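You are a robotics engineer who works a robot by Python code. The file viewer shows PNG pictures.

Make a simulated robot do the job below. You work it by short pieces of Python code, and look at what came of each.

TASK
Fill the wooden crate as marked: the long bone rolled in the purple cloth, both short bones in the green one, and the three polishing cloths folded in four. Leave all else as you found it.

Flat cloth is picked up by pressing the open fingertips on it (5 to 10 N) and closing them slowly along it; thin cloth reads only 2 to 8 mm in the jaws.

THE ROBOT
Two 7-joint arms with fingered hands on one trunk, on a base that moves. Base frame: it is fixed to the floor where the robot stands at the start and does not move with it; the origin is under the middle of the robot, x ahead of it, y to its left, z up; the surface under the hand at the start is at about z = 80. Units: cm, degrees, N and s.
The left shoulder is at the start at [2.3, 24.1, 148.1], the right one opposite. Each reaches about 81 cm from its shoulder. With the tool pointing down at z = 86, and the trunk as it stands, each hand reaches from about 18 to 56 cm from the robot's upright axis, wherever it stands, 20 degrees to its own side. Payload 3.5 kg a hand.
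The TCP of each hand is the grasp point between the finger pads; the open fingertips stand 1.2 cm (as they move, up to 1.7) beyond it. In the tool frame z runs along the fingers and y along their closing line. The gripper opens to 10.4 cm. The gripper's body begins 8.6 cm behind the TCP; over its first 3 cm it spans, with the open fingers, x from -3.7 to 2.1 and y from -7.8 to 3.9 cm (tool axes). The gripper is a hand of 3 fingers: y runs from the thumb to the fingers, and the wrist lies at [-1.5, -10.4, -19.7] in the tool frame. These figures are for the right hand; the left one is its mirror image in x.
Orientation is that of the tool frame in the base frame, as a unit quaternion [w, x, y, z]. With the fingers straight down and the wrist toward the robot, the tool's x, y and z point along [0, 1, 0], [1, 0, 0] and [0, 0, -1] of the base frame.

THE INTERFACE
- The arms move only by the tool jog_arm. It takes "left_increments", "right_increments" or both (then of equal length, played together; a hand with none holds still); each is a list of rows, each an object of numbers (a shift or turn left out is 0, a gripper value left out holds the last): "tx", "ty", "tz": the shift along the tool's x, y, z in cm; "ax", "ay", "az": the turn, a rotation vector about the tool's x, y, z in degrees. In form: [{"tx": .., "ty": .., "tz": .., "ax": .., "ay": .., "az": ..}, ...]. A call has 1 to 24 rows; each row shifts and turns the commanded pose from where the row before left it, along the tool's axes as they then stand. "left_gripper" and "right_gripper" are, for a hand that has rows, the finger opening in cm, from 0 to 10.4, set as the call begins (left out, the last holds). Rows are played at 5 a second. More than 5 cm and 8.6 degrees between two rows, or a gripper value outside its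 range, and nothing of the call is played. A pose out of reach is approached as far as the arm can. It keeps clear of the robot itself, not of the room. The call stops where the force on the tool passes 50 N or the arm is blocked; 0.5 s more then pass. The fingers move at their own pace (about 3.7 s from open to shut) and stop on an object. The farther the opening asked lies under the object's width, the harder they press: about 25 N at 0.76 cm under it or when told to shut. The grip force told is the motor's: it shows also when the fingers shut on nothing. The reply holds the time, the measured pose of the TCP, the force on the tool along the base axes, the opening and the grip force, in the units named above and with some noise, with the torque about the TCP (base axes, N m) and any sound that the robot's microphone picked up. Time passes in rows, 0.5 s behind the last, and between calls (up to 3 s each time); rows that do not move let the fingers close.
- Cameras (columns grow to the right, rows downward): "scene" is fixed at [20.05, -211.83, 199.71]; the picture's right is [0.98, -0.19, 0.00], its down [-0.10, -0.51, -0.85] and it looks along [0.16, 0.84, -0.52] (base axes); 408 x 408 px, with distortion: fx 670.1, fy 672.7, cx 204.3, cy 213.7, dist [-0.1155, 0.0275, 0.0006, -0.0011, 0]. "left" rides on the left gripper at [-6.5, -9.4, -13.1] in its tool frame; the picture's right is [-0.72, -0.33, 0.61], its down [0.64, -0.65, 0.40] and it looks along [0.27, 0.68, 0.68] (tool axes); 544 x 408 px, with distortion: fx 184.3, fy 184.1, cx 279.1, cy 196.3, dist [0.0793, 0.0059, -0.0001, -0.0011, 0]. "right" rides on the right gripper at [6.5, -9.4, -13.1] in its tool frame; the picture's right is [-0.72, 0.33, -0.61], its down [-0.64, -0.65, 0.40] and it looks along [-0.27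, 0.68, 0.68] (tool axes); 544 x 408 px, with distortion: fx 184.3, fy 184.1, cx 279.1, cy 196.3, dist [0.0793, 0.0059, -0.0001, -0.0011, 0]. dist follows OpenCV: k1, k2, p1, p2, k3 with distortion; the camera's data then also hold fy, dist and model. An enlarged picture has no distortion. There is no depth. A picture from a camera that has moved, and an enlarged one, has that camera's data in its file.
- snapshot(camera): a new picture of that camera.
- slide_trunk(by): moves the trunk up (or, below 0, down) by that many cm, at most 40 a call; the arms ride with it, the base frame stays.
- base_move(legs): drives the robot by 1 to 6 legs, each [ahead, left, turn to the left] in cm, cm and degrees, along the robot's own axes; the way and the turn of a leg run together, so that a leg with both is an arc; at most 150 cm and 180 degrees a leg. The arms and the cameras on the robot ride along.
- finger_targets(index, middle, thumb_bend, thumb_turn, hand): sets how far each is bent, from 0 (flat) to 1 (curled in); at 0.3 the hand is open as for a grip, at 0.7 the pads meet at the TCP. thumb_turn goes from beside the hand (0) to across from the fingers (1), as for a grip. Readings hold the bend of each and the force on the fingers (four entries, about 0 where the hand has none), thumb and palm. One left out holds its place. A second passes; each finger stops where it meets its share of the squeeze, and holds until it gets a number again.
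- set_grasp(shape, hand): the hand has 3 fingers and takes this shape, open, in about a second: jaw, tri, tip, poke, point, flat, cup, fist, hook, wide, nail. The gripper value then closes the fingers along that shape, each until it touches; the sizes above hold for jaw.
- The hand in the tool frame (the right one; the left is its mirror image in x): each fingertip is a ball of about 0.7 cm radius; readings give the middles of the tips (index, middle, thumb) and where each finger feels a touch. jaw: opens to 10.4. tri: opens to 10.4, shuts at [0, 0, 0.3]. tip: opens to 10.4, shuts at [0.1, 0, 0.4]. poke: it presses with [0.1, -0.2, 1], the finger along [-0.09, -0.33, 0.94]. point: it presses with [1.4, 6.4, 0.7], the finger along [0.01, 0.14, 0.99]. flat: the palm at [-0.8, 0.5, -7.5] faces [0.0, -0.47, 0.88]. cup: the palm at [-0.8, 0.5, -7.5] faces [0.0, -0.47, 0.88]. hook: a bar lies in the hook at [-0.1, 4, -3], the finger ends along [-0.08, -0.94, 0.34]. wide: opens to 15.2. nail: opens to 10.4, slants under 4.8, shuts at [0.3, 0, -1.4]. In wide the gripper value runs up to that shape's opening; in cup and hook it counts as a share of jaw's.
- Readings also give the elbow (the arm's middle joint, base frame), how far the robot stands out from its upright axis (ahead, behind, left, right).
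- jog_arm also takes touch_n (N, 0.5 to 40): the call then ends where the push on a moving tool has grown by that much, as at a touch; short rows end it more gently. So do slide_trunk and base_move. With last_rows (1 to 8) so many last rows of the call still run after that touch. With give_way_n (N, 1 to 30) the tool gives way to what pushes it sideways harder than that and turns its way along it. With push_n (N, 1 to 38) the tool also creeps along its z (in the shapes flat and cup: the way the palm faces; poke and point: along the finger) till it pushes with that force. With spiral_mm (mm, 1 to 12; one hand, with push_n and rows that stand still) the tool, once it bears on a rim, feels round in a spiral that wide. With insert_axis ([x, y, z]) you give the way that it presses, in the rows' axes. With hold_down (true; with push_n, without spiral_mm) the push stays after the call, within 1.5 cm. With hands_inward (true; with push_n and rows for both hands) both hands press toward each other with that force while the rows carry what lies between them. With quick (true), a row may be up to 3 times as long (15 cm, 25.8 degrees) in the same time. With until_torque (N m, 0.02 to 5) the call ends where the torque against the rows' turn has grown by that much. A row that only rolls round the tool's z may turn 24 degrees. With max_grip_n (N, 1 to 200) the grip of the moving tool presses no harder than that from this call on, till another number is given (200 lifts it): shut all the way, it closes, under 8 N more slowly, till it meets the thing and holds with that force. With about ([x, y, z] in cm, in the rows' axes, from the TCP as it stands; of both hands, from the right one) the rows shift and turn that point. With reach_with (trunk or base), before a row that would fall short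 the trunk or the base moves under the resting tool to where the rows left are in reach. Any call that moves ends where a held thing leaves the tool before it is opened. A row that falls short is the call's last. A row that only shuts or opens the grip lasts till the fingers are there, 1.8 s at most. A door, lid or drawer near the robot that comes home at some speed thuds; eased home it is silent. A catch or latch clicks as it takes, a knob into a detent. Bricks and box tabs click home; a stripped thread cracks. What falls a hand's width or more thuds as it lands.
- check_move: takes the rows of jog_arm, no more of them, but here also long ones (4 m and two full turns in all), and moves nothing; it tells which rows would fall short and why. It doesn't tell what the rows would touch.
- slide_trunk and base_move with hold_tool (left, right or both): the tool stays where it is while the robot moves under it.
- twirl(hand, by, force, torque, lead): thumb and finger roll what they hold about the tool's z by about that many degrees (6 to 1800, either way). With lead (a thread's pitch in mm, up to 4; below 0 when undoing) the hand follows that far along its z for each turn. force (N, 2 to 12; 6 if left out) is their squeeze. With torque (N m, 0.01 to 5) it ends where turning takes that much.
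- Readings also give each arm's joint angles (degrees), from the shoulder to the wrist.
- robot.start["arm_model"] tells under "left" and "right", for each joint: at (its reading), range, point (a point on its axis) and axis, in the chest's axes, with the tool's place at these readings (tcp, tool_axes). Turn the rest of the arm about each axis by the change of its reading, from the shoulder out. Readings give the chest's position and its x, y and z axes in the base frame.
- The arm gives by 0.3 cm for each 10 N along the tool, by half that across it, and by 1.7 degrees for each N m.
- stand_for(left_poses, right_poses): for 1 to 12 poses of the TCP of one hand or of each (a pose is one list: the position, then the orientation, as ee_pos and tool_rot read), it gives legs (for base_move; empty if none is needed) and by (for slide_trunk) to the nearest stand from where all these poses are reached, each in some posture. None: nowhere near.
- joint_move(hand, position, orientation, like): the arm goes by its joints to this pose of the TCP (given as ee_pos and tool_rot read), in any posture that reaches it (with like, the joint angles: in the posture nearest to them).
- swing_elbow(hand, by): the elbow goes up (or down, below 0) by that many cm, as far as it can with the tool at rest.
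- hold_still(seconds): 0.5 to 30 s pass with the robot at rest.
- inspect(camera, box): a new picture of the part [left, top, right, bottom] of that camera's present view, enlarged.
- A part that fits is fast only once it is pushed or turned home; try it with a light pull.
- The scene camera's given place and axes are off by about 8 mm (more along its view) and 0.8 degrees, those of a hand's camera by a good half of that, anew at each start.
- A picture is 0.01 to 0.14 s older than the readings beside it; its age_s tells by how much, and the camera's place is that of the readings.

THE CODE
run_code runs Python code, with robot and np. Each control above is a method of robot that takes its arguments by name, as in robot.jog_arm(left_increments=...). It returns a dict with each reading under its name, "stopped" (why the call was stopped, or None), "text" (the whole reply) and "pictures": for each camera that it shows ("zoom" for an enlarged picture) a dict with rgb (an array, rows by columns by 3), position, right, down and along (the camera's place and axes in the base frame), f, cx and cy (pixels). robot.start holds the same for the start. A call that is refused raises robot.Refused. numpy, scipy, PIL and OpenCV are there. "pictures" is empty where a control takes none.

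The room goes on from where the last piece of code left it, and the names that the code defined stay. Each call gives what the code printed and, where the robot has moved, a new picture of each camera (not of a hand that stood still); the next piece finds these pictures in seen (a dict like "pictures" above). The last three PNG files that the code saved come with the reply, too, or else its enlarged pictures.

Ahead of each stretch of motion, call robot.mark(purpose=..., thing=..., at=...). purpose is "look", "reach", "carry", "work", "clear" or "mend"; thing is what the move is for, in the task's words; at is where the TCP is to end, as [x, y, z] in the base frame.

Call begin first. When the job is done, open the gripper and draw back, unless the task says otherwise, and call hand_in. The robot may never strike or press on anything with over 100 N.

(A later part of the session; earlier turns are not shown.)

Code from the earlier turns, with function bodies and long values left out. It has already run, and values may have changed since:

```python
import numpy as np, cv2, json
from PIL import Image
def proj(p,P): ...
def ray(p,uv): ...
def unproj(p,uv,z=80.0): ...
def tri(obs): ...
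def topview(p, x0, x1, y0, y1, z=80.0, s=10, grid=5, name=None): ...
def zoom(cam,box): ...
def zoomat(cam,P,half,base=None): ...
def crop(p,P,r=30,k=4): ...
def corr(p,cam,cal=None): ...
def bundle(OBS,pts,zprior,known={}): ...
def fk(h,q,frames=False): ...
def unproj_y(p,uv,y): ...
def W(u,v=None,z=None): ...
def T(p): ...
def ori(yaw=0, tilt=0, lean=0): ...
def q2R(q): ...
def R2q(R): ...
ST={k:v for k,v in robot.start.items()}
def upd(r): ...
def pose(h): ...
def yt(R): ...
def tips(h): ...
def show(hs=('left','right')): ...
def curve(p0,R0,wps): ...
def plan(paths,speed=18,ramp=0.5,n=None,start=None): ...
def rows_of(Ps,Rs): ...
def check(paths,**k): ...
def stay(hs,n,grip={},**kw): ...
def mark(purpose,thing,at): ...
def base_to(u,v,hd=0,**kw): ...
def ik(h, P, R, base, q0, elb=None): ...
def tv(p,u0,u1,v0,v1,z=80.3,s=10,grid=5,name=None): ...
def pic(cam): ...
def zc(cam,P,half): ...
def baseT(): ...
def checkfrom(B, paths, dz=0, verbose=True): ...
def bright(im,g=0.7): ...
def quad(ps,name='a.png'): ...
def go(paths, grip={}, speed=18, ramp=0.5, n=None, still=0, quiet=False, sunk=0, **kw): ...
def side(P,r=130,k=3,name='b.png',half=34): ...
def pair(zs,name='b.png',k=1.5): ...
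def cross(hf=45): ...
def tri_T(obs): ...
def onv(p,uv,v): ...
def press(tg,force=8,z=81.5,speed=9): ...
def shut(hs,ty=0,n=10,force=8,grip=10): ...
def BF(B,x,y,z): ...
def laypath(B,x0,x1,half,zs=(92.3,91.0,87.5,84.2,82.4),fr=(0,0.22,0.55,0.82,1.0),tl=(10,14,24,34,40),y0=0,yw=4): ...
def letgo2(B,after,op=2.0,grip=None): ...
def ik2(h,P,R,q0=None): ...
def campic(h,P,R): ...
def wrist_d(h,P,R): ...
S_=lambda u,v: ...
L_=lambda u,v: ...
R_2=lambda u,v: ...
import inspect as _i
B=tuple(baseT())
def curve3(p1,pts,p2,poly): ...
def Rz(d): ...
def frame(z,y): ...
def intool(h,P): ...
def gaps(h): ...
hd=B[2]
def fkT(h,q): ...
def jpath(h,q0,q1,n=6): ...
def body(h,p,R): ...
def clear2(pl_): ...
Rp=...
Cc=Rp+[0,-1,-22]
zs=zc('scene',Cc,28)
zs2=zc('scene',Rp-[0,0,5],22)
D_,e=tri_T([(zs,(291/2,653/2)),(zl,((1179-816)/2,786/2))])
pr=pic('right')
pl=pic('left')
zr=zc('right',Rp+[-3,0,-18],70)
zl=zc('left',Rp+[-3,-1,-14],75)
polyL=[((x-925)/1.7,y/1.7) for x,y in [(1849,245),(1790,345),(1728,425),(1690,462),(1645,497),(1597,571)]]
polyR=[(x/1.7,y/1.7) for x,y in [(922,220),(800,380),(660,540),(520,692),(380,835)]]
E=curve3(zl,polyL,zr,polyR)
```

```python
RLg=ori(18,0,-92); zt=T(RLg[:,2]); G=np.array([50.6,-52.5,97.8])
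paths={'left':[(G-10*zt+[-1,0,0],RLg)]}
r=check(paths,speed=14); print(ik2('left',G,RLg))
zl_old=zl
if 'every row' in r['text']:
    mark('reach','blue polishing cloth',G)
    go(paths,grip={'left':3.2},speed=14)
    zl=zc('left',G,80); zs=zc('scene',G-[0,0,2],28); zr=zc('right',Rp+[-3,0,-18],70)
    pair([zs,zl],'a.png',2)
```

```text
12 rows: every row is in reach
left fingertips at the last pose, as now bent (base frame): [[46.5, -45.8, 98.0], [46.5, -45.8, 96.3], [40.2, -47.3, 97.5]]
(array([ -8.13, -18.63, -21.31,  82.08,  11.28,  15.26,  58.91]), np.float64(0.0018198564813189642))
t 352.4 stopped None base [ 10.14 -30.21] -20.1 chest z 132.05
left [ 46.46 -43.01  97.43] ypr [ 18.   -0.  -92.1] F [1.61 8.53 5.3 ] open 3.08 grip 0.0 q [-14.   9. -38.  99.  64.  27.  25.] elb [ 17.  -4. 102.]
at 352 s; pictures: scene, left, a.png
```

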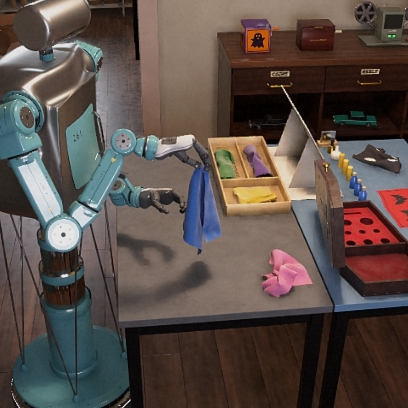

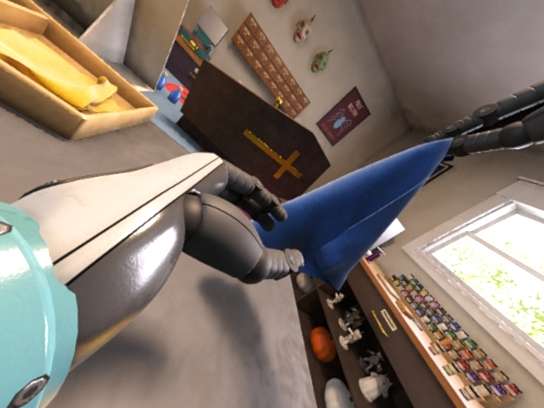

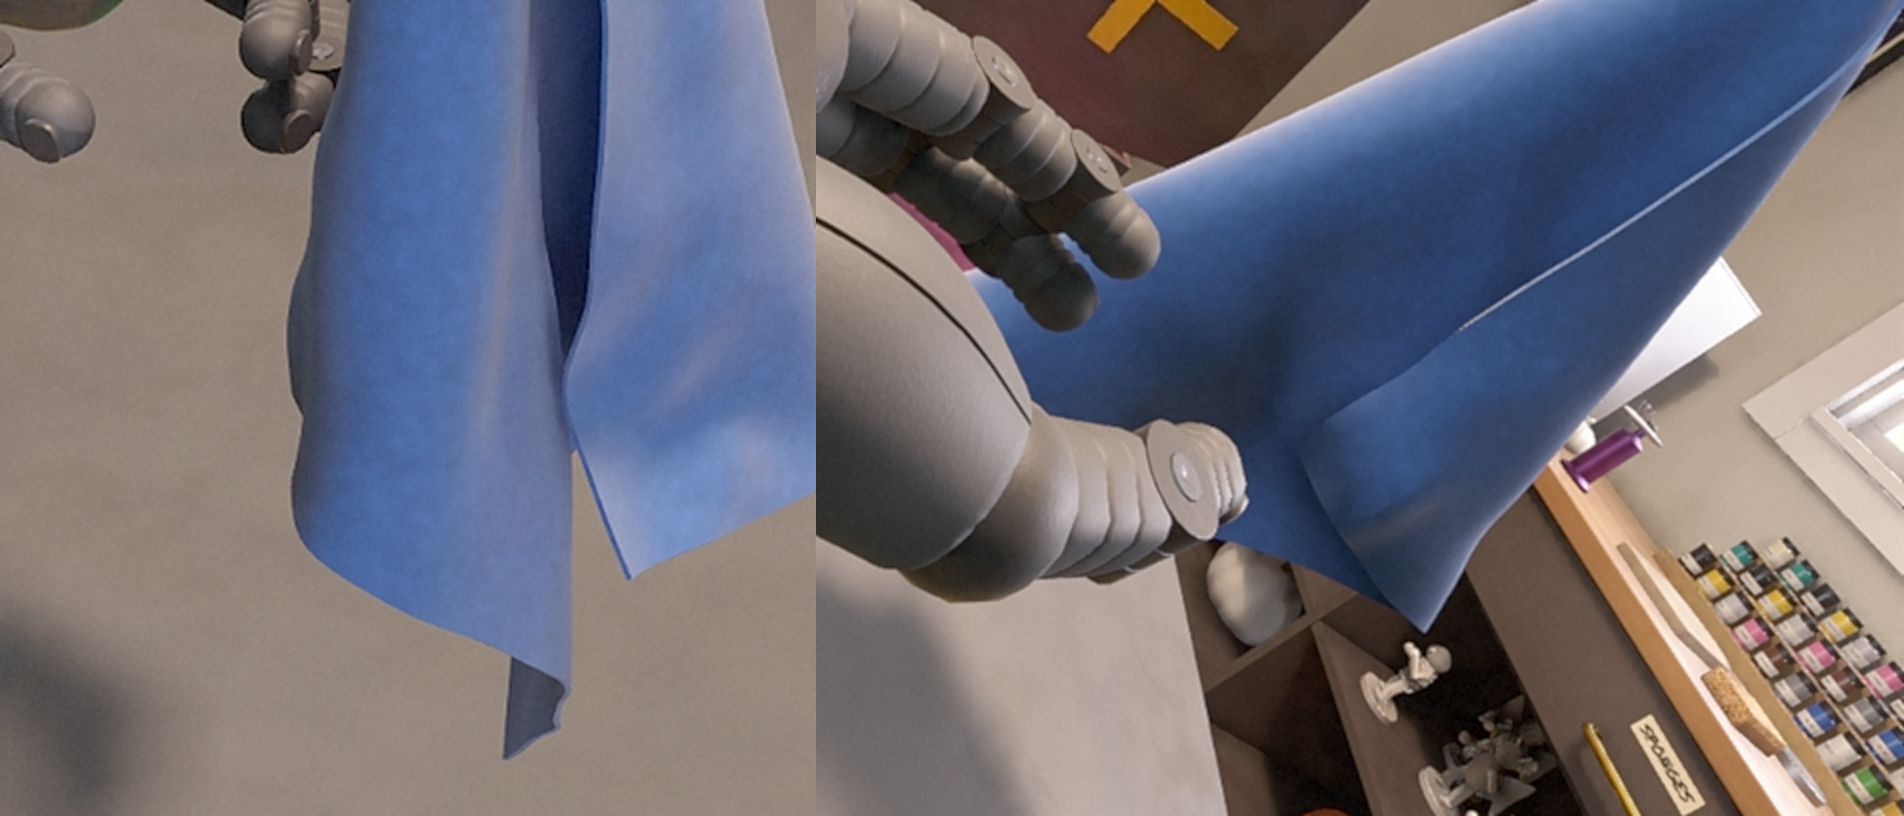

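```python
Bc,e=tri_T([(zl,((1303-816)/2,452/2)),(zl_old,polyL[-1])]); print(Bc,e,np.linalg.norm(Bc-Rp),intool('left',Bc))
poly2=[((x-816)/2,y/2) for x,y in [(1790,108),(1620,228),(1462,330),(1400,375),(1335,415),(1303,452)]]
E=curve3(zl,poly2,zl_old,[(600,50)]+polyL)
polyb_old=[((x-925)/1.7,y/1.7) for x,y in [(1597,571),(1650,592),(1722,610)]]
Eb=curve3(zl,[((x-816)/2,y/2) for x,y in [(1312,490),(1335,530),(1370,580),(1425,630)]],zl_old,polyb_old)
z2=zc('left',Bc,35); z3=zc('right',Rp+[-3,0,-18],70)
def stretch(z,k=2):
    im=z['rgb'].astype(float); g=im.mean(2); lo,hi=np.percentile(g,1),np.percentile(g,85); return cv2.resize((np.clip((im-lo*0.7)/(hi*1.4-lo*0.7),0,1)*255).astype(np.uint8),None,fx=k,fy=k,interpolation=cv2.INTER_CUBIC)
Image.fromarray(np.hstack([stretch(z2,1.7),stretch(z3,1.7)])).save('a.png')
```

```text
[ 49.98 -51.31  96.12] [array([-0.1,  0.1]), array([ 0.1, -0.2])] 20.374958173826773 [1.63 0.78 8.92]
(487.0, 54.0) [ 49.85 -51.07 109.16] 16.3
(402.0, 114.0) [ 49.63 -50.91 105.15] 0.3
(323.0, 165.0) [ 49.49 -50.5  101.11] 0.6
(292.0, 187.5) [ 49.83 -50.92  99.28] 0.2
(259.5, 207.5) [ 49.96 -50.89  97.42] 0.4
(243.5, 226.0) [ 49.98 -51.31  96.12] 0.5
(248.0, 245.0) [ 50.2  -52.89  95.44] 4.6
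(259.5, 265.0) [ 50.51 -55.02  94.72] 1.1
(277.0, 290.0) [ 48.78 -55.11  95.06] 0.1
(304.5, 315.0) [ 48.19 -57.05  94.92] 15.5
at 352 s; pictures: a.png
```

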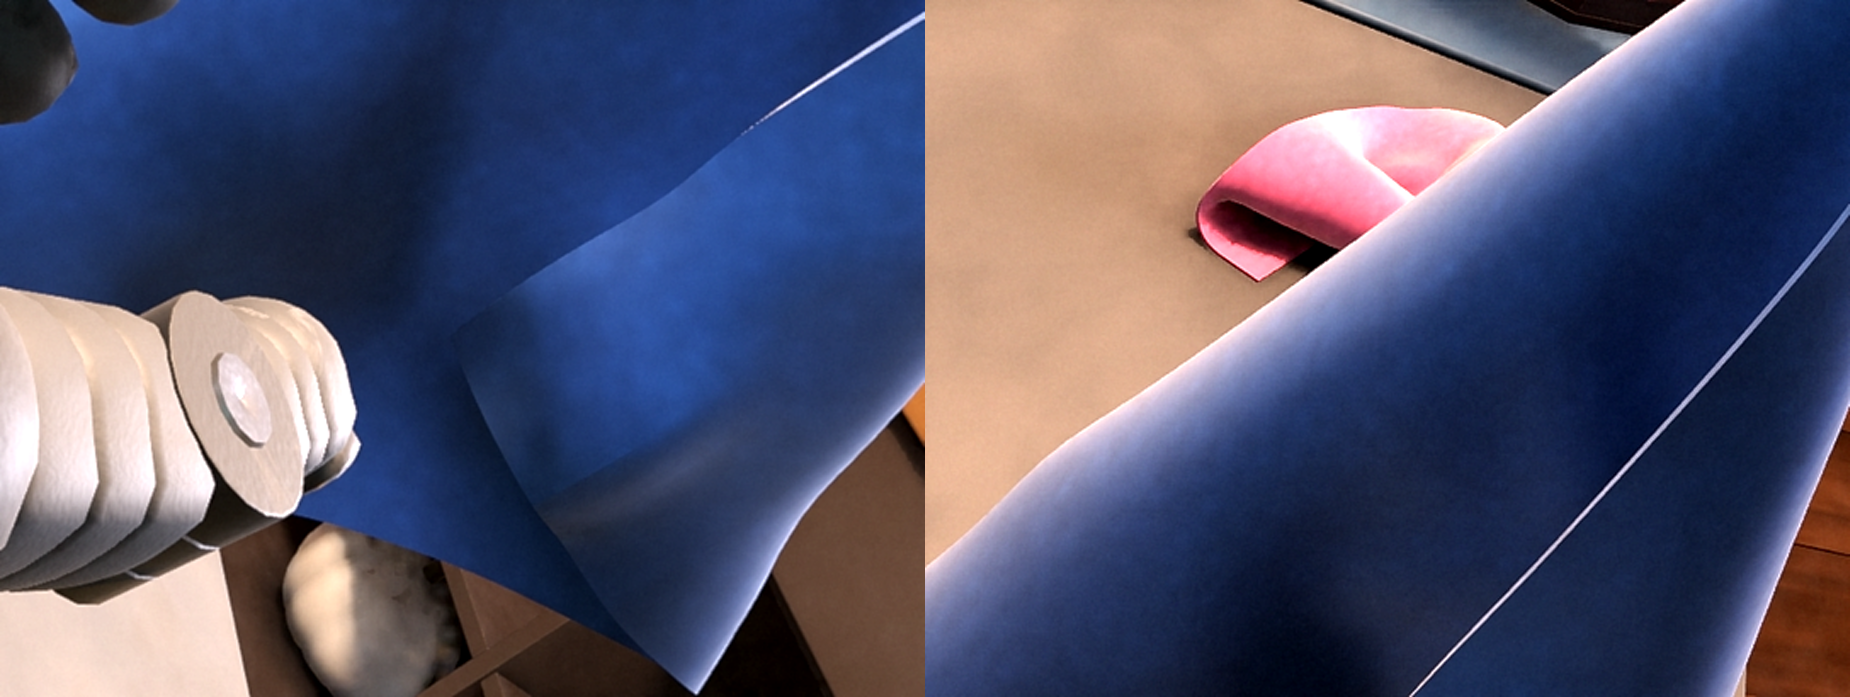

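```python
G=np.array([49.6,-52.8,97.5]); RLg=ori(12,0,-92)
paths={'left':[([48.5,-48.5,97.5],ori(15,0,-92)),(G,RLg)]}
r=check(paths,speed=9)
if 'every row' in r['text']:
    mark('reach','blue polishing cloth',G)
    go(paths,speed=9)
    zl=zc('left',G,60); zs=zc('scene',G-[0,0,2],24); zr=zc('right',Rp+[-3,0,-18],70)
    pair([zs,zl],'a.png',2)
```

```text
9 rows: every row is in reach
left fingertips at the last pose, as now bent (base frame): [[48.1, -56.2, 98.1], [48.1, -56.3, 96.4], [43.4, -56.8, 97.5]]
t 354.5 stopped None base [ 10.14 -30.21] -20.1 chest z 132.05
left [ 49.6  -52.84  97.51] ypr [ 11.9   0.1 -91.7] F [1.1 8.6 5.5] open 3.08 grip 0.0 q [  1.  -2. -40.  83.  64.  22.  25.] elb [ 22. -12. 102.]
at 355 s; pictures: scene, left, a.png
```

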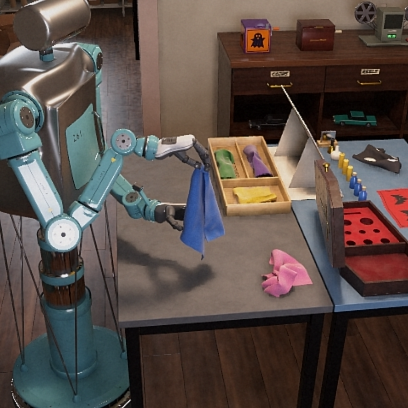

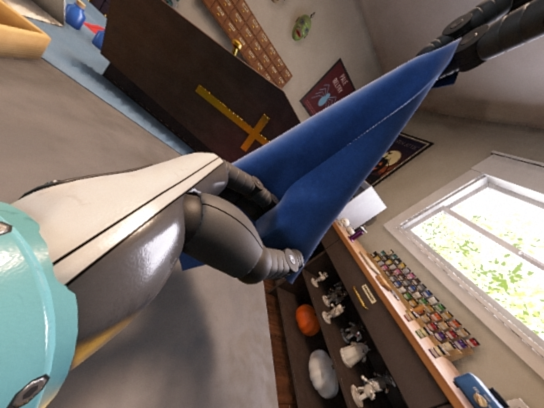

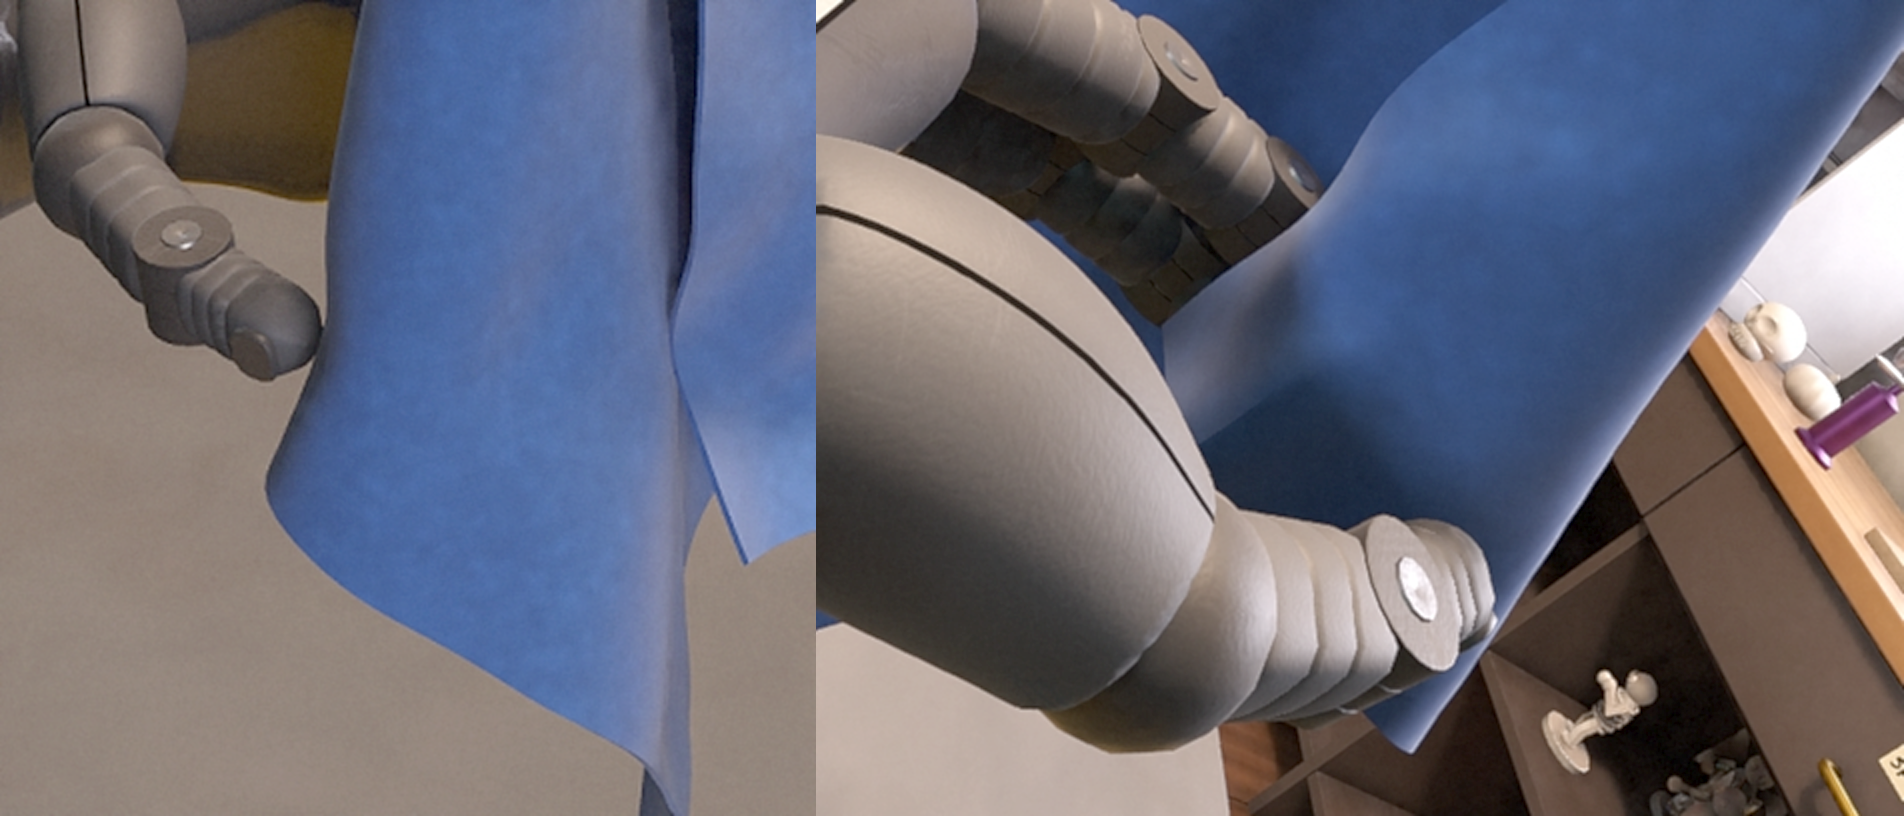

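```python
stay(['left'],6,{'left':0},max_grip_n=10); gaps('left')
zl=zc('left',G,60); zs=zc('scene',G-[0,0,2],24); pair([zs,zl],'a.png',1.5)
PLs,RLs=BF(B,43,7.6,108),ori(hd-4,24,0); PRs,RRs=BF(B,43,-11.6,108),ori(hd+4,24,0)
q0=np.array(ST['left_joint angles']); q1,e=ik2('left',PLs,RLs,[25,25,-40,128,-10,-60,45]); print(q1.round(),e)
wl=jpath('left',q0,q1,6); wl[-1]=(PLs,RLs)
for P_,R_ in wl: print(P_.round(1),yt(R_).round(0))
print(T(pose('right')[0]),PRs, np.linalg.norm(pose('right')[0]-pose('left')[0]))
```

```text
t 358.8 stopped None base [ 10.14 -30.21] -20.1 chest z 132.05
left [ 49.59 -52.81  97.52] ypr [ 12.    0.1 -91.7] F [1.12 8.4  5.5 ] open 0.0 grip 10.5 q [  1.  -2. -40.  83.  64.  22.  25.] elb [ 22. -12. 102.]
left gaps [1.14 1.08] grip 10.5
[ 23.  16. -46. 135. -17. -92.  41.] 0.0008415047945974482
[ 45.7 -56.5 102.1] [ -7.  13. -85.]
[ 42.6 -57.2 103.2] [-24.  21. -69.]
[ 42.5 -55.4 102.6] [-36.  24. -48.]
[ 45.4 -51.4 102.4] [-41.  22. -28.]
[ 49.6 -45.4 104.2] [-36.  22. -11.]
[ 53.1 -37.8 108. ] [-24.  24.   0.]
[ 54.12 -52.68 116.01] [ 46.54 -55.88 108.  ] 19.0354038570239
at 359 s; pictures: scene, left, a.png
```

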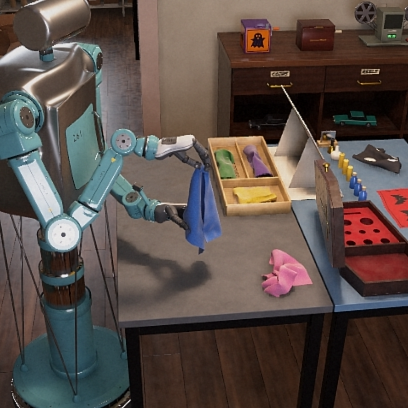

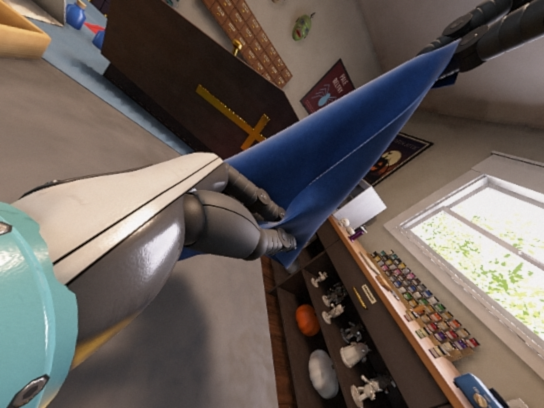

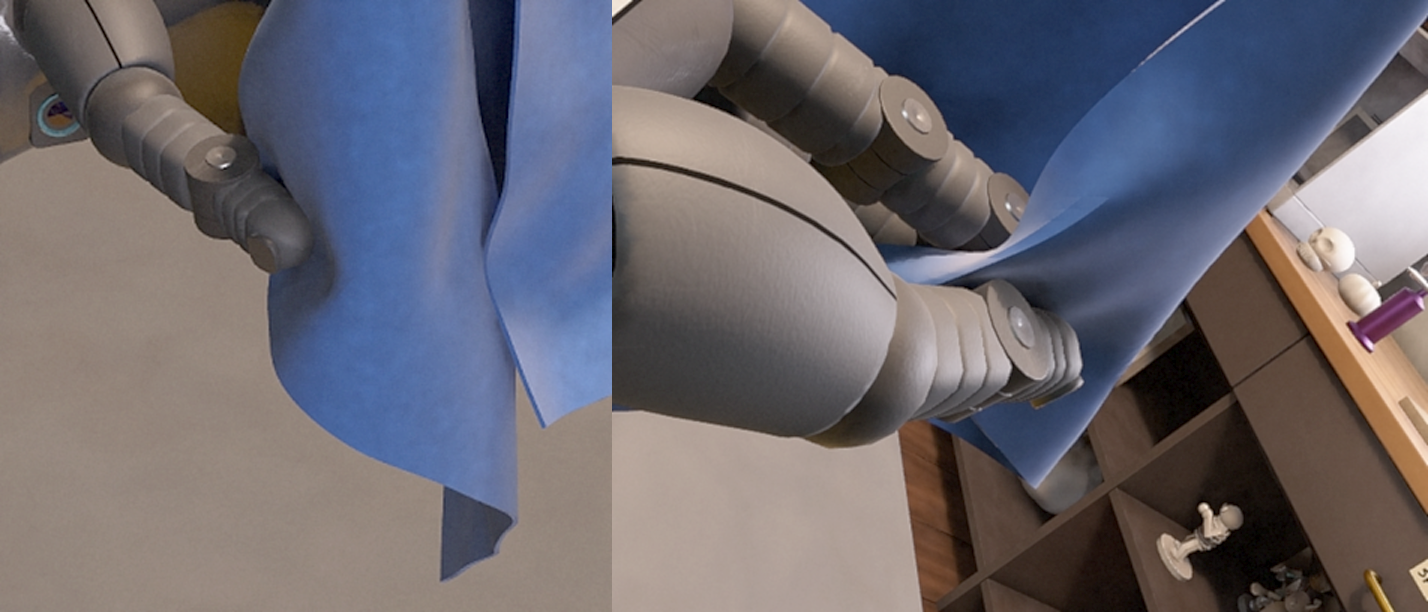

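```python
PLs,RLs=BF(B,45,7.6,108),ori(hd-4,24,0); PRs,RRs=BF(B,45,-11.6,108),ori(hd+4,24,0)
R0p=T(pose('right')[0])
def dists(pl_): return [round(float(np.linalg.norm(a-b)),1) for a,b in zip(pl_['left'][0],pl_['right'][0])]
cands={
'a':[([50.5,-47,100],ori(-8,10,-70)),([52.5,-41.5,103.5],ori(-22,20,-38)),(PLs,RLs)],
'b':[([48.5,-48,100.5],ori(-15,16,-75)),([50,-42.5,103.5],ori(-35,24,-42)),(PLs,RLs)],
}
for k,wl in cands.items():
    wr=[(R0p+[-1,-1.5,0],ori(-13,38,4)),(R0p+[-3,-2.5,-2.5],ori(-14,32,2)),(PRs,RRs)]
    pp={'left':wl,'right':wr}; pl_=plan(pp,speed=16); print(k,dists(pl_),min(clear2(pl_))); check(pp,speed=16)
```

```text
a [19.0, 19.0, 18.7, 18.4, 18.1, 17.9, 17.8, 17.7, 17.6, 17.4, 17.2, 17.1, 17.0, 17.0, 17.1, 17.2, 17.4, 17.8, 18.2, 18.7, 19.1, 19.2] 3.2
21 rows: left hand would fall short: row 15, 16, 17, 18, 19, 20 (row 15: joint 3, 5 at its end (1 is at the shoulder); short by 0.8 cm and 5.0 degrees; another posture of the arm reaches the last pose; with reach_with the robot looks for a place from which the rows are in reach)
left fingertips at the last pose, as now bent (base frame): [[52.3, -43.2, 107.6], [53.1, -41.6, 107.7], [51.8, -42.0, 107.2]]
right fingertips at the last pose, as now bent (base frame): [[45.0, -59.2, 107.8], [44.4, -61.0, 107.8], [44.0, -59.7, 107.4]]
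b [19.0, 19.0, 18.7, 18.4, 18.1, 17.8, 17.6, 17.4, 17.3, 17.0, 16.8, 16.5, 16.4, 16.3, 16.2, 16.2, 16.3, 16.5, 16.7, 17.1, 17.6, 18.1, 18.7, 19.1, 19.2] 3.2
24 rows: every row is in reach
left fingertips at the last pose, as now bent (base frame): [[52.3, -43.2, 107.6], [53.2, -41.6, 107.7], [51.8, -42.0, 107.3]]
right fingertips at the last pose, as now bent (base frame): [[45.0, -59.2, 107.8], [44.4, -61.0, 107.8], [44.0, -59.7, 107.4]]
at 360 s; pictures: scene
```

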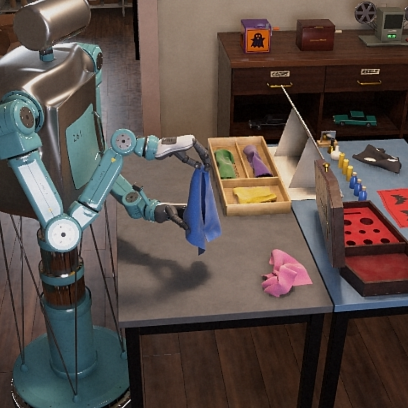

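```python
mark('work','blue polishing cloth',PLs)
go(pp,speed=16); gaps('left'); gaps('right')
C=(PLs+PRs)/2-[0,0,12]
zs=zc('scene',C,50); pl=pic('left'); pr=pic('right')
quad([pl,pr,zs],'a.png')
```

```text
t 364.9 stopped None base [ 10.14 -30.21] -20.1 chest z 132.03
left [ 55.07 -38.47 107.98] ypr [-24.2  23.9  -0.1] F [0.39 1.53 0.1 ] open 0.0 grip 9.8 q [ 22.  12. -41. 131. -17. -89.  36.] elb [ 34.  -9. 104.]
right [ 48.44 -56.57 108.09] ypr [-16.3  24.1   0.1] F [0.9  0.06 0.5 ] open 0.0 grip 9.3 q [ 18.  17. -35. 135. -11. -87.  34.] elb [ 12. -64. 104.]
left gaps [1.14 1.08] grip 9.8
right gaps [0.96 0.91] grip 9.3
at 365 s; pictures: scene, right, left, a.png
```

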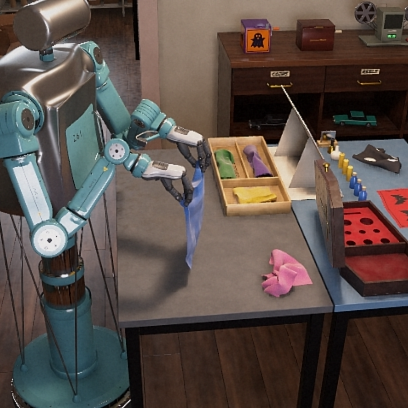

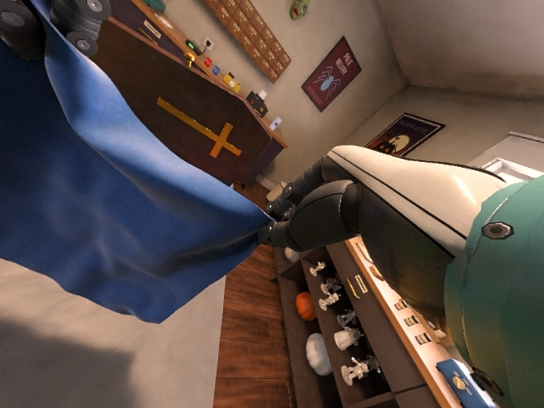

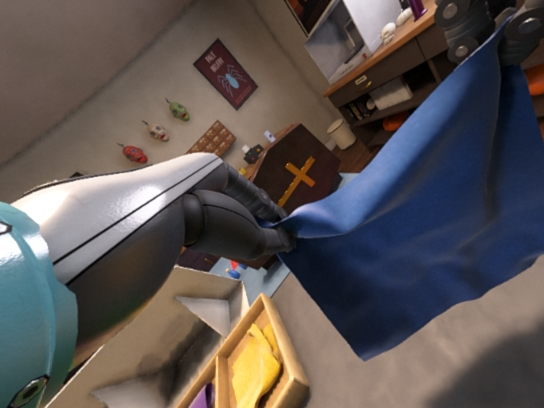

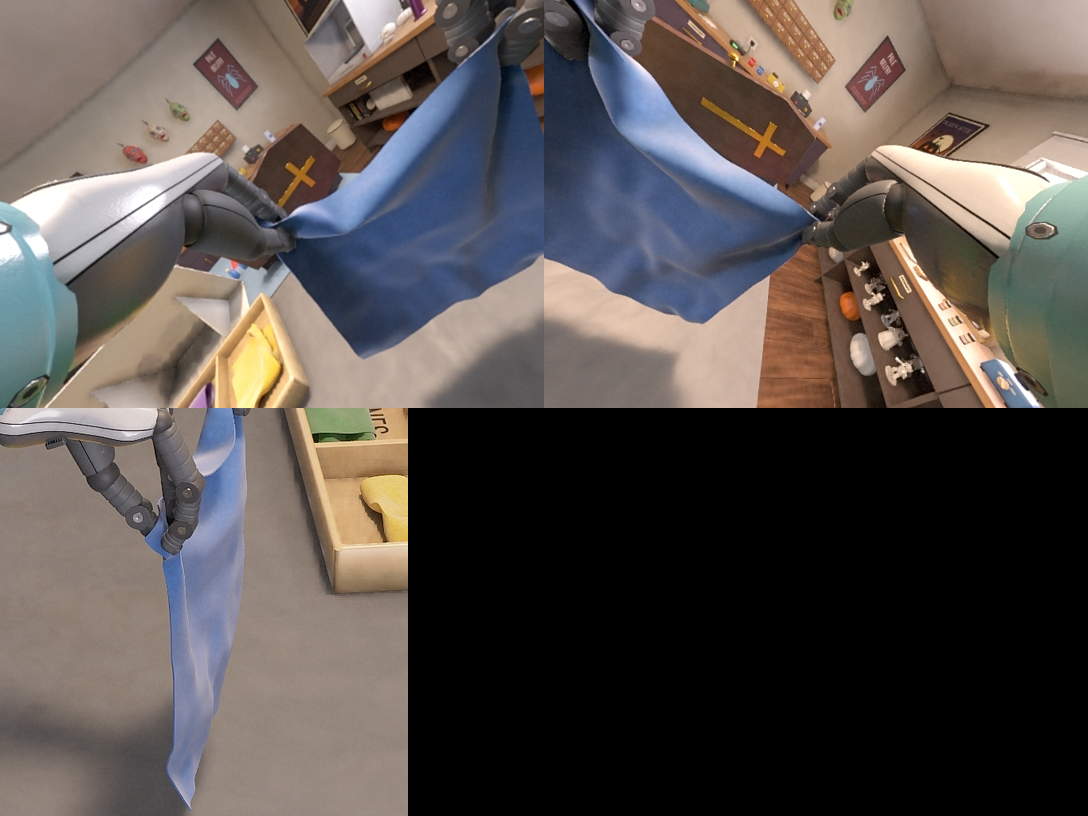

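```python
def toB(P,B=B):
    a=np.radians(B[2]); d=np.array(P[:2])-B[:2]; return np.array([d[0]*np.cos(a)+d[1]*np.sin(a),-d[0]*np.sin(a)+d[1]*np.cos(a),P[2]]).round(2)
cL=BF(B,45,10,86); cR=BF(B,45,-14,86)
z1=zc('left',cL,60); z2=zc('right',cR,60); z3=zc('scene',cR+[2,5,2],30); z4=zc('right',cL,70)
quad([z1,z2,z3,z4],'a.png')
```

```text
at 366 s; pictures: a.png
```

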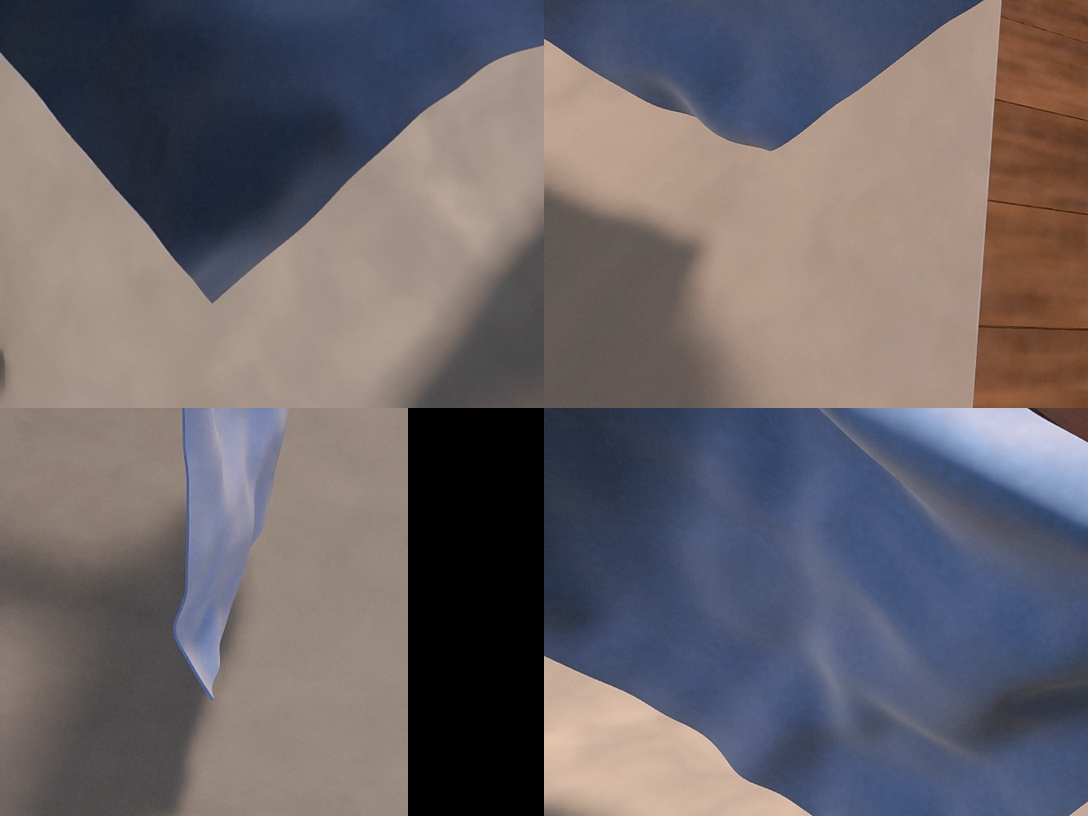

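```python
cR,e=tri_T([(z2,(228,151)),(z3,(213,292))]); print(toB(cR),e)
E=curve3(z3,[(195,260),(175,225),(186,185),(187,100),(184,10)],z2,[(228,151),(290,105),(370,48),(440,0),(520,-55)]); print([toB(p).tolist() for p in E])
cL,e=tri_T([(z1,(212,303)),(z3,(251,137))]); print(toB(cL),e)
print(toB(T(pose('left')[0])),toB(T(pose('right')[0])))
z5=zc('scene',cL+[0,-3,2],16); z6=zc('scene',cR+[0,3,2],16); pair([z5,z6],'a.png',2)
```

```text
[ 46.32 -11.56  85.65] [array([ 0.9, -3.8]), array([-2.4,  1. ])]
(195, 260) [ 49.06 -56.61  87.14] 0.4
(175, 225) [ 48.31 -56.    88.57] 1.1
(186, 185) [ 48.73 -56.54  90.94] 0.6
(187, 100) [ 48.78 -56.92  95.43] 0.6
(184, 10) [ 48.65 -57.21  99.98] 0.6
[[45.62, -11.42, 87.14], [44.71, -11.11, 88.57], [45.29, -11.46, 90.94], [45.46, -11.81, 95.43], [45.45, -12.13, 99.98]]
[44.29 14.41 78.22] [array([84.7, 58.2]), array([ 54.8, -42.5])]
[ 45.03   7.68 107.98] [ 45.03 -11.59 108.09]
at 366 s; pictures: a.png
```

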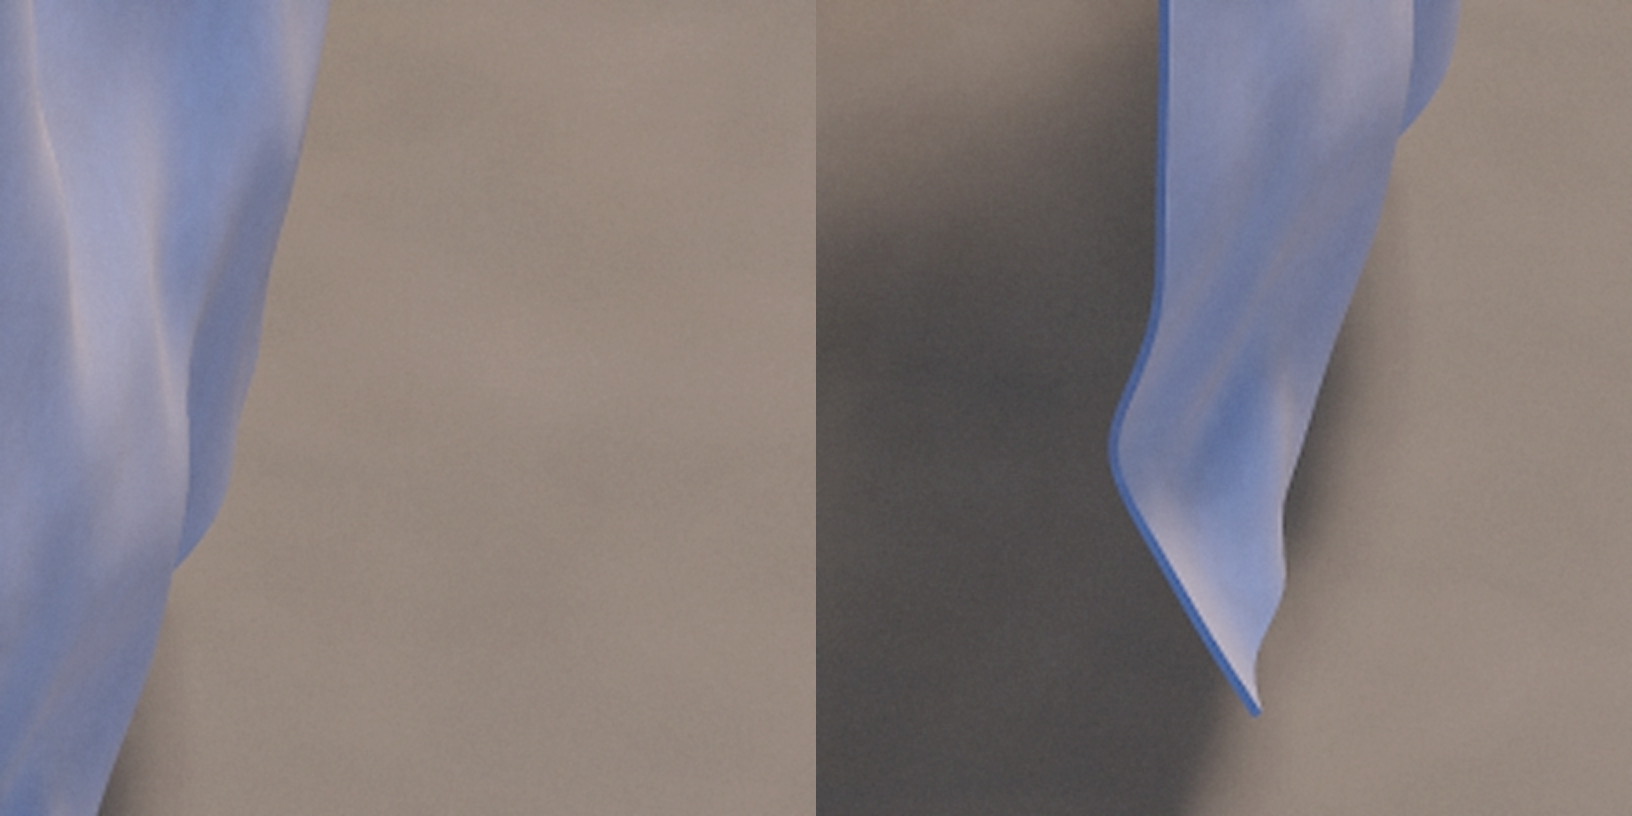

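```python
def twohand(pts,half=9.65,y0=-2,yw=4):
    # pts: (x, z_left, z_right, tilt[, y0])
    out={'left':[],'right':[]}
    for p in pts:
        x,zl_,zr_,t=p[:4]; yy=p[4] if len(p)>4 else y0; sl=np.degrees(np.arcsin((zr_-zl_)/(2*half))); hh=half*np.cos(np.radians(sl))
        out['left'].append((BF(B,x,yy+hh,zl_),ori(hd-yw,t,-sl))); out['right'].append((BF(B,x,yy-hh,zr_),ori(hd+yw,t,-sl)))
    return out
pp=twohand([(39.5,105.5,107.8,18,-1),(38,103.2,106.5,14,0),(41,101.2,104.6,10,0),(45,99,102,5,0),(49.5,96.5,98.2,2,-1),(53.5,93.2,93.4,0,-2)])
r=check(pp,speed=12); print(clear2(plan(pp,speed=12)))
print(toB(onv) if False else '')
```

```text
15 rows: every row is in reach
left fingertips at the last pose, as now bent (base frame): [[59.9, -46.7, 92.7], [60.7, -45.1, 92.7], [59.3, -45.4, 92.7]]
right fingertips at the last pose, as now bent (base frame): [[52.6, -62.7, 92.9], [51.9, -64.5, 93.0], [51.4, -63.2, 92.9]]
[3.3, 3.3, 3.2, 3.2, 3.1, 3.0, 3.0, 2.9, 2.8, 2.8, 2.7, 2.7, 2.7, 2.7, 2.6, 2.6]
at 366 s; pictures: scene
```

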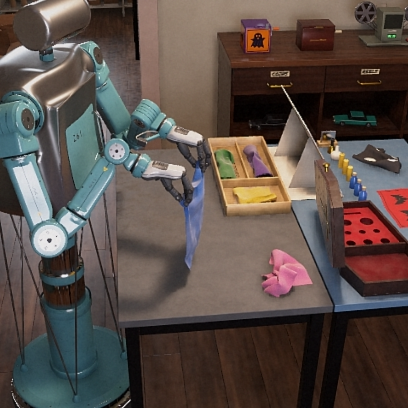

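```python
mark('work','blue polishing cloth',pp['left'][-1][0])
go(pp,speed=9)
C=BF(B,46,-2,82)
zs=zc('scene',C+[0,0,3],42); pl=pic('left'); pr=pic('right')
quad([pl,pr,zs],'a.png')
```

```text
t 370.8 stopped None base [ 10.14 -30.21] -20.1 chest z 132.06
left [ 62.95 -41.42  93.12] ypr [-24.2  -0.2  -0.8] F [0.07 0.41 0.2 ] open 0.0 grip 9.9 q [ 36.  11. -43.  88.   8. -76.  39.] elb [ 41. -12. 108.]
right [ 56.32 -59.57  93.34] ypr [-16.1  -0.   -0.8] F [-0.14  0.59  0.  ] open 0.0 grip 10.0 q [ 32.  12. -35.  91.   7. -76.  32.] elb [ 19. -64. 107.]
at 371 s; pictures: scene, right, left, a.png
```

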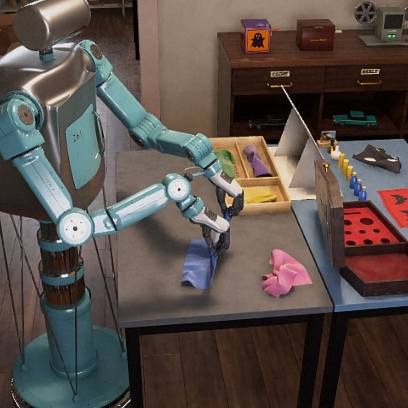

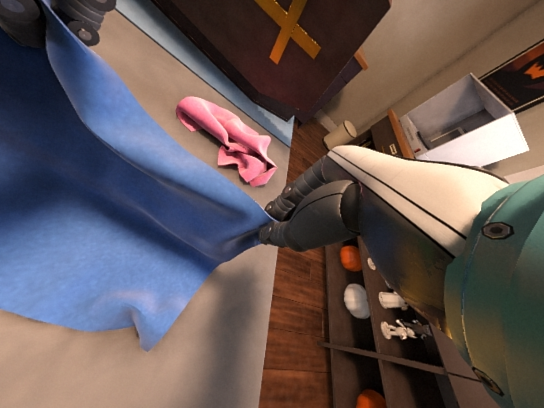

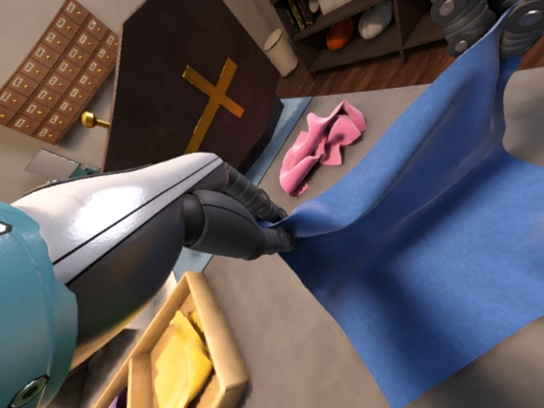

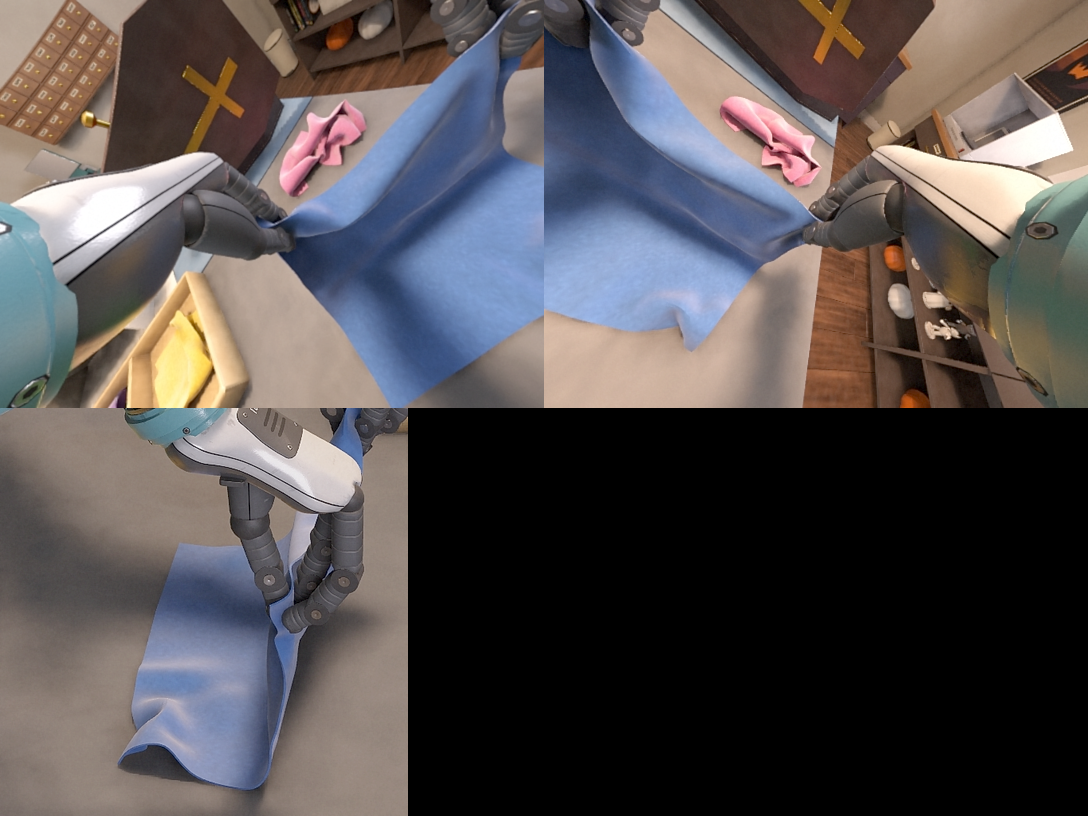

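```python
def onz(p,uv,z=80.2): 
    return T(unproj(p,uv,z))
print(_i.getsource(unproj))
for nm,p_,uv in (('BL',zs,(178,136)),('BR',zs,(117,357)),('mid',zs,(146,235)),('Lside',zs,(240,138)),('Rside',zs,(225,379)),('BR r',pr,(147,351)),('mid r',pr,(20,316)),('L edge',pl,(520,330)),('L side',pl,(365,365))):
    print(nm,toB(onz(p_,uv)))
```

```text
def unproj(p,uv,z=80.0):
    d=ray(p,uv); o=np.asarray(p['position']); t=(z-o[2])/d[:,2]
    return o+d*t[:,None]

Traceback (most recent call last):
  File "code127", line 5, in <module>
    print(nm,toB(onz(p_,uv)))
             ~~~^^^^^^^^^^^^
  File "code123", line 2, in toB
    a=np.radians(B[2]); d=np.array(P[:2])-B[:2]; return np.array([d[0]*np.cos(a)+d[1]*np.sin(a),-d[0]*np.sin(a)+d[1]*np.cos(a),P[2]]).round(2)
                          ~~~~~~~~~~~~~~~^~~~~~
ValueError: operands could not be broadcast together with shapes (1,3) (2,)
at 371 s; pictures: none, as the robot has not moved
```

```python
def onz(p,uv,z=80.2): return T(unproj(p,uv,z)[0])
for nm,p_,uv in (('BL',zs,(178,136)),('BR',zs,(117,357)),('mid',zs,(146,235)),('Lside',zs,(240,138)),('Rside',zs,(225,379)),('BR r',pr,(147,351)),('mid r',pr,(20,316)),('L edge',pl,(520,330)),('L edge',pl,(420,396)),('L side',pl,(365,365))):
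    print(nm,toB(onz(p_,uv)))
L=T(pose('left')[0]);Rr=T(pose('right')[0])
quad([zc('left',L,45),zc('right',Rr,45),zc('right',L,40),zc('left',Rr,40)],'a.png')
```

```text
BL [40.9  11.69 80.2 ]
BR [ 43.15 -11.94  80.2 ]
mid [41.68  0.46 80.2 ]
Lside [44.9  12.43 80.2 ]
Rside [ 49.88 -12.47  80.2 ]
BR r [ 43.35 -11.81  80.2 ]
mid r [42.16 -2.5  80.2 ]
L edge [41.9 -0.5 80.2]
L edge [41.18  8.89 80.2 ]
L side [44.13 11.89 80.2 ]
at 371 s; pictures: a.png
```

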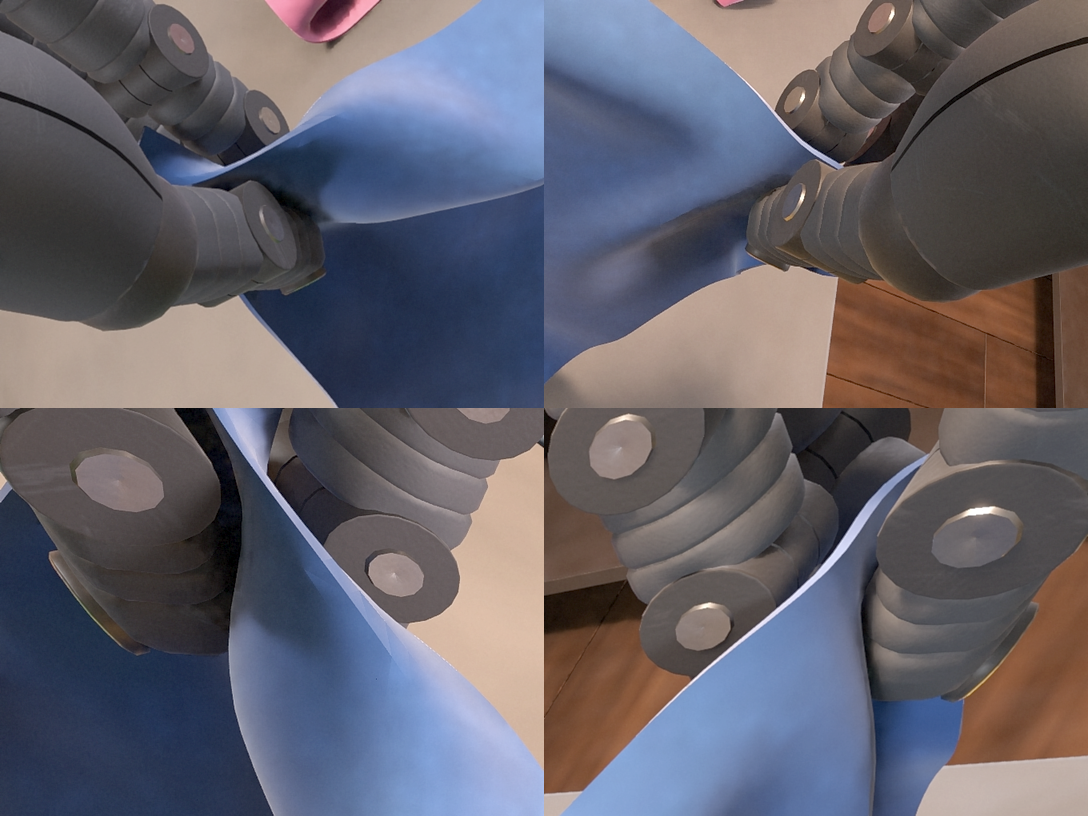

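```python
def twohand2(pts,half=9.65,yw=4):
    # pts: (x, y, z, tilt, skew)
    out={'left':[],'right':[]}
    for x,y,z,t,sk in pts:
        d=np.array([-np.sin(np.radians(sk)),np.cos(np.radians(sk))])*half
        out['left'].append((BF(B,x+d[0],y+d[1],z),ori(hd+sk-yw,t))); out['right'].append((BF(B,x-d[0],y-d[1],z),ori(hd+sk+yw,t)))
    return out
pp=twohand2([(51.2,-1.6,91.6,10,2),(48,-1.1,88.6,22,4.5),(45.6,-0.8,85.3,33,6),(44.5,-0.8,82.8,40,6.3)])
r=check(pp,speed=10)
if 'every row' in r['text']:
    mark('work','blue polishing cloth',pp['left'][-1][0])
    go(pp,speed=12)
    C=BF(B,47,-1,82)
    zs=zc('scene',C,36); pl=pic('left'); pr=pic('right')
    quad([pl,pr,zs],'a.png')
```

```text
15 rows: every row is in reach
left fingertips at the last pose, as now bent (base frame): [[51.5, -41.6, 82.7], [52.2, -39.9, 82.7], [51.1, -40.5, 82.1]]
right fingertips at the last pose, as now bent (base frame): [[46.0, -58.3, 82.7], [45.5, -60.2, 82.7], [45.1, -58.9, 82.1]]
t 374.2 stopped None base [ 10.14 -30.21] -20.1 chest z 132.04
left [ 53.94 -36.92  82.74] ypr [-17.7  40.3   0.1] F [0.55 2.14 0.8 ] open 0.0 grip 10.1 q [  4.  14. -54.  83. -77. -52. 102.] elb [ 26.  -5. 102.]
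right [ 49.34 -55.67  82.75] ypr [-10.1  39.9   0.2] F [ 1.37 -1.01  1.9 ] open 0.0 grip 9.8 q [ -3.  12. -33.  84. -90. -21. 103.] elb [  3. -59. 102.]
at 374 s; pictures: scene, right, left, a.png
```

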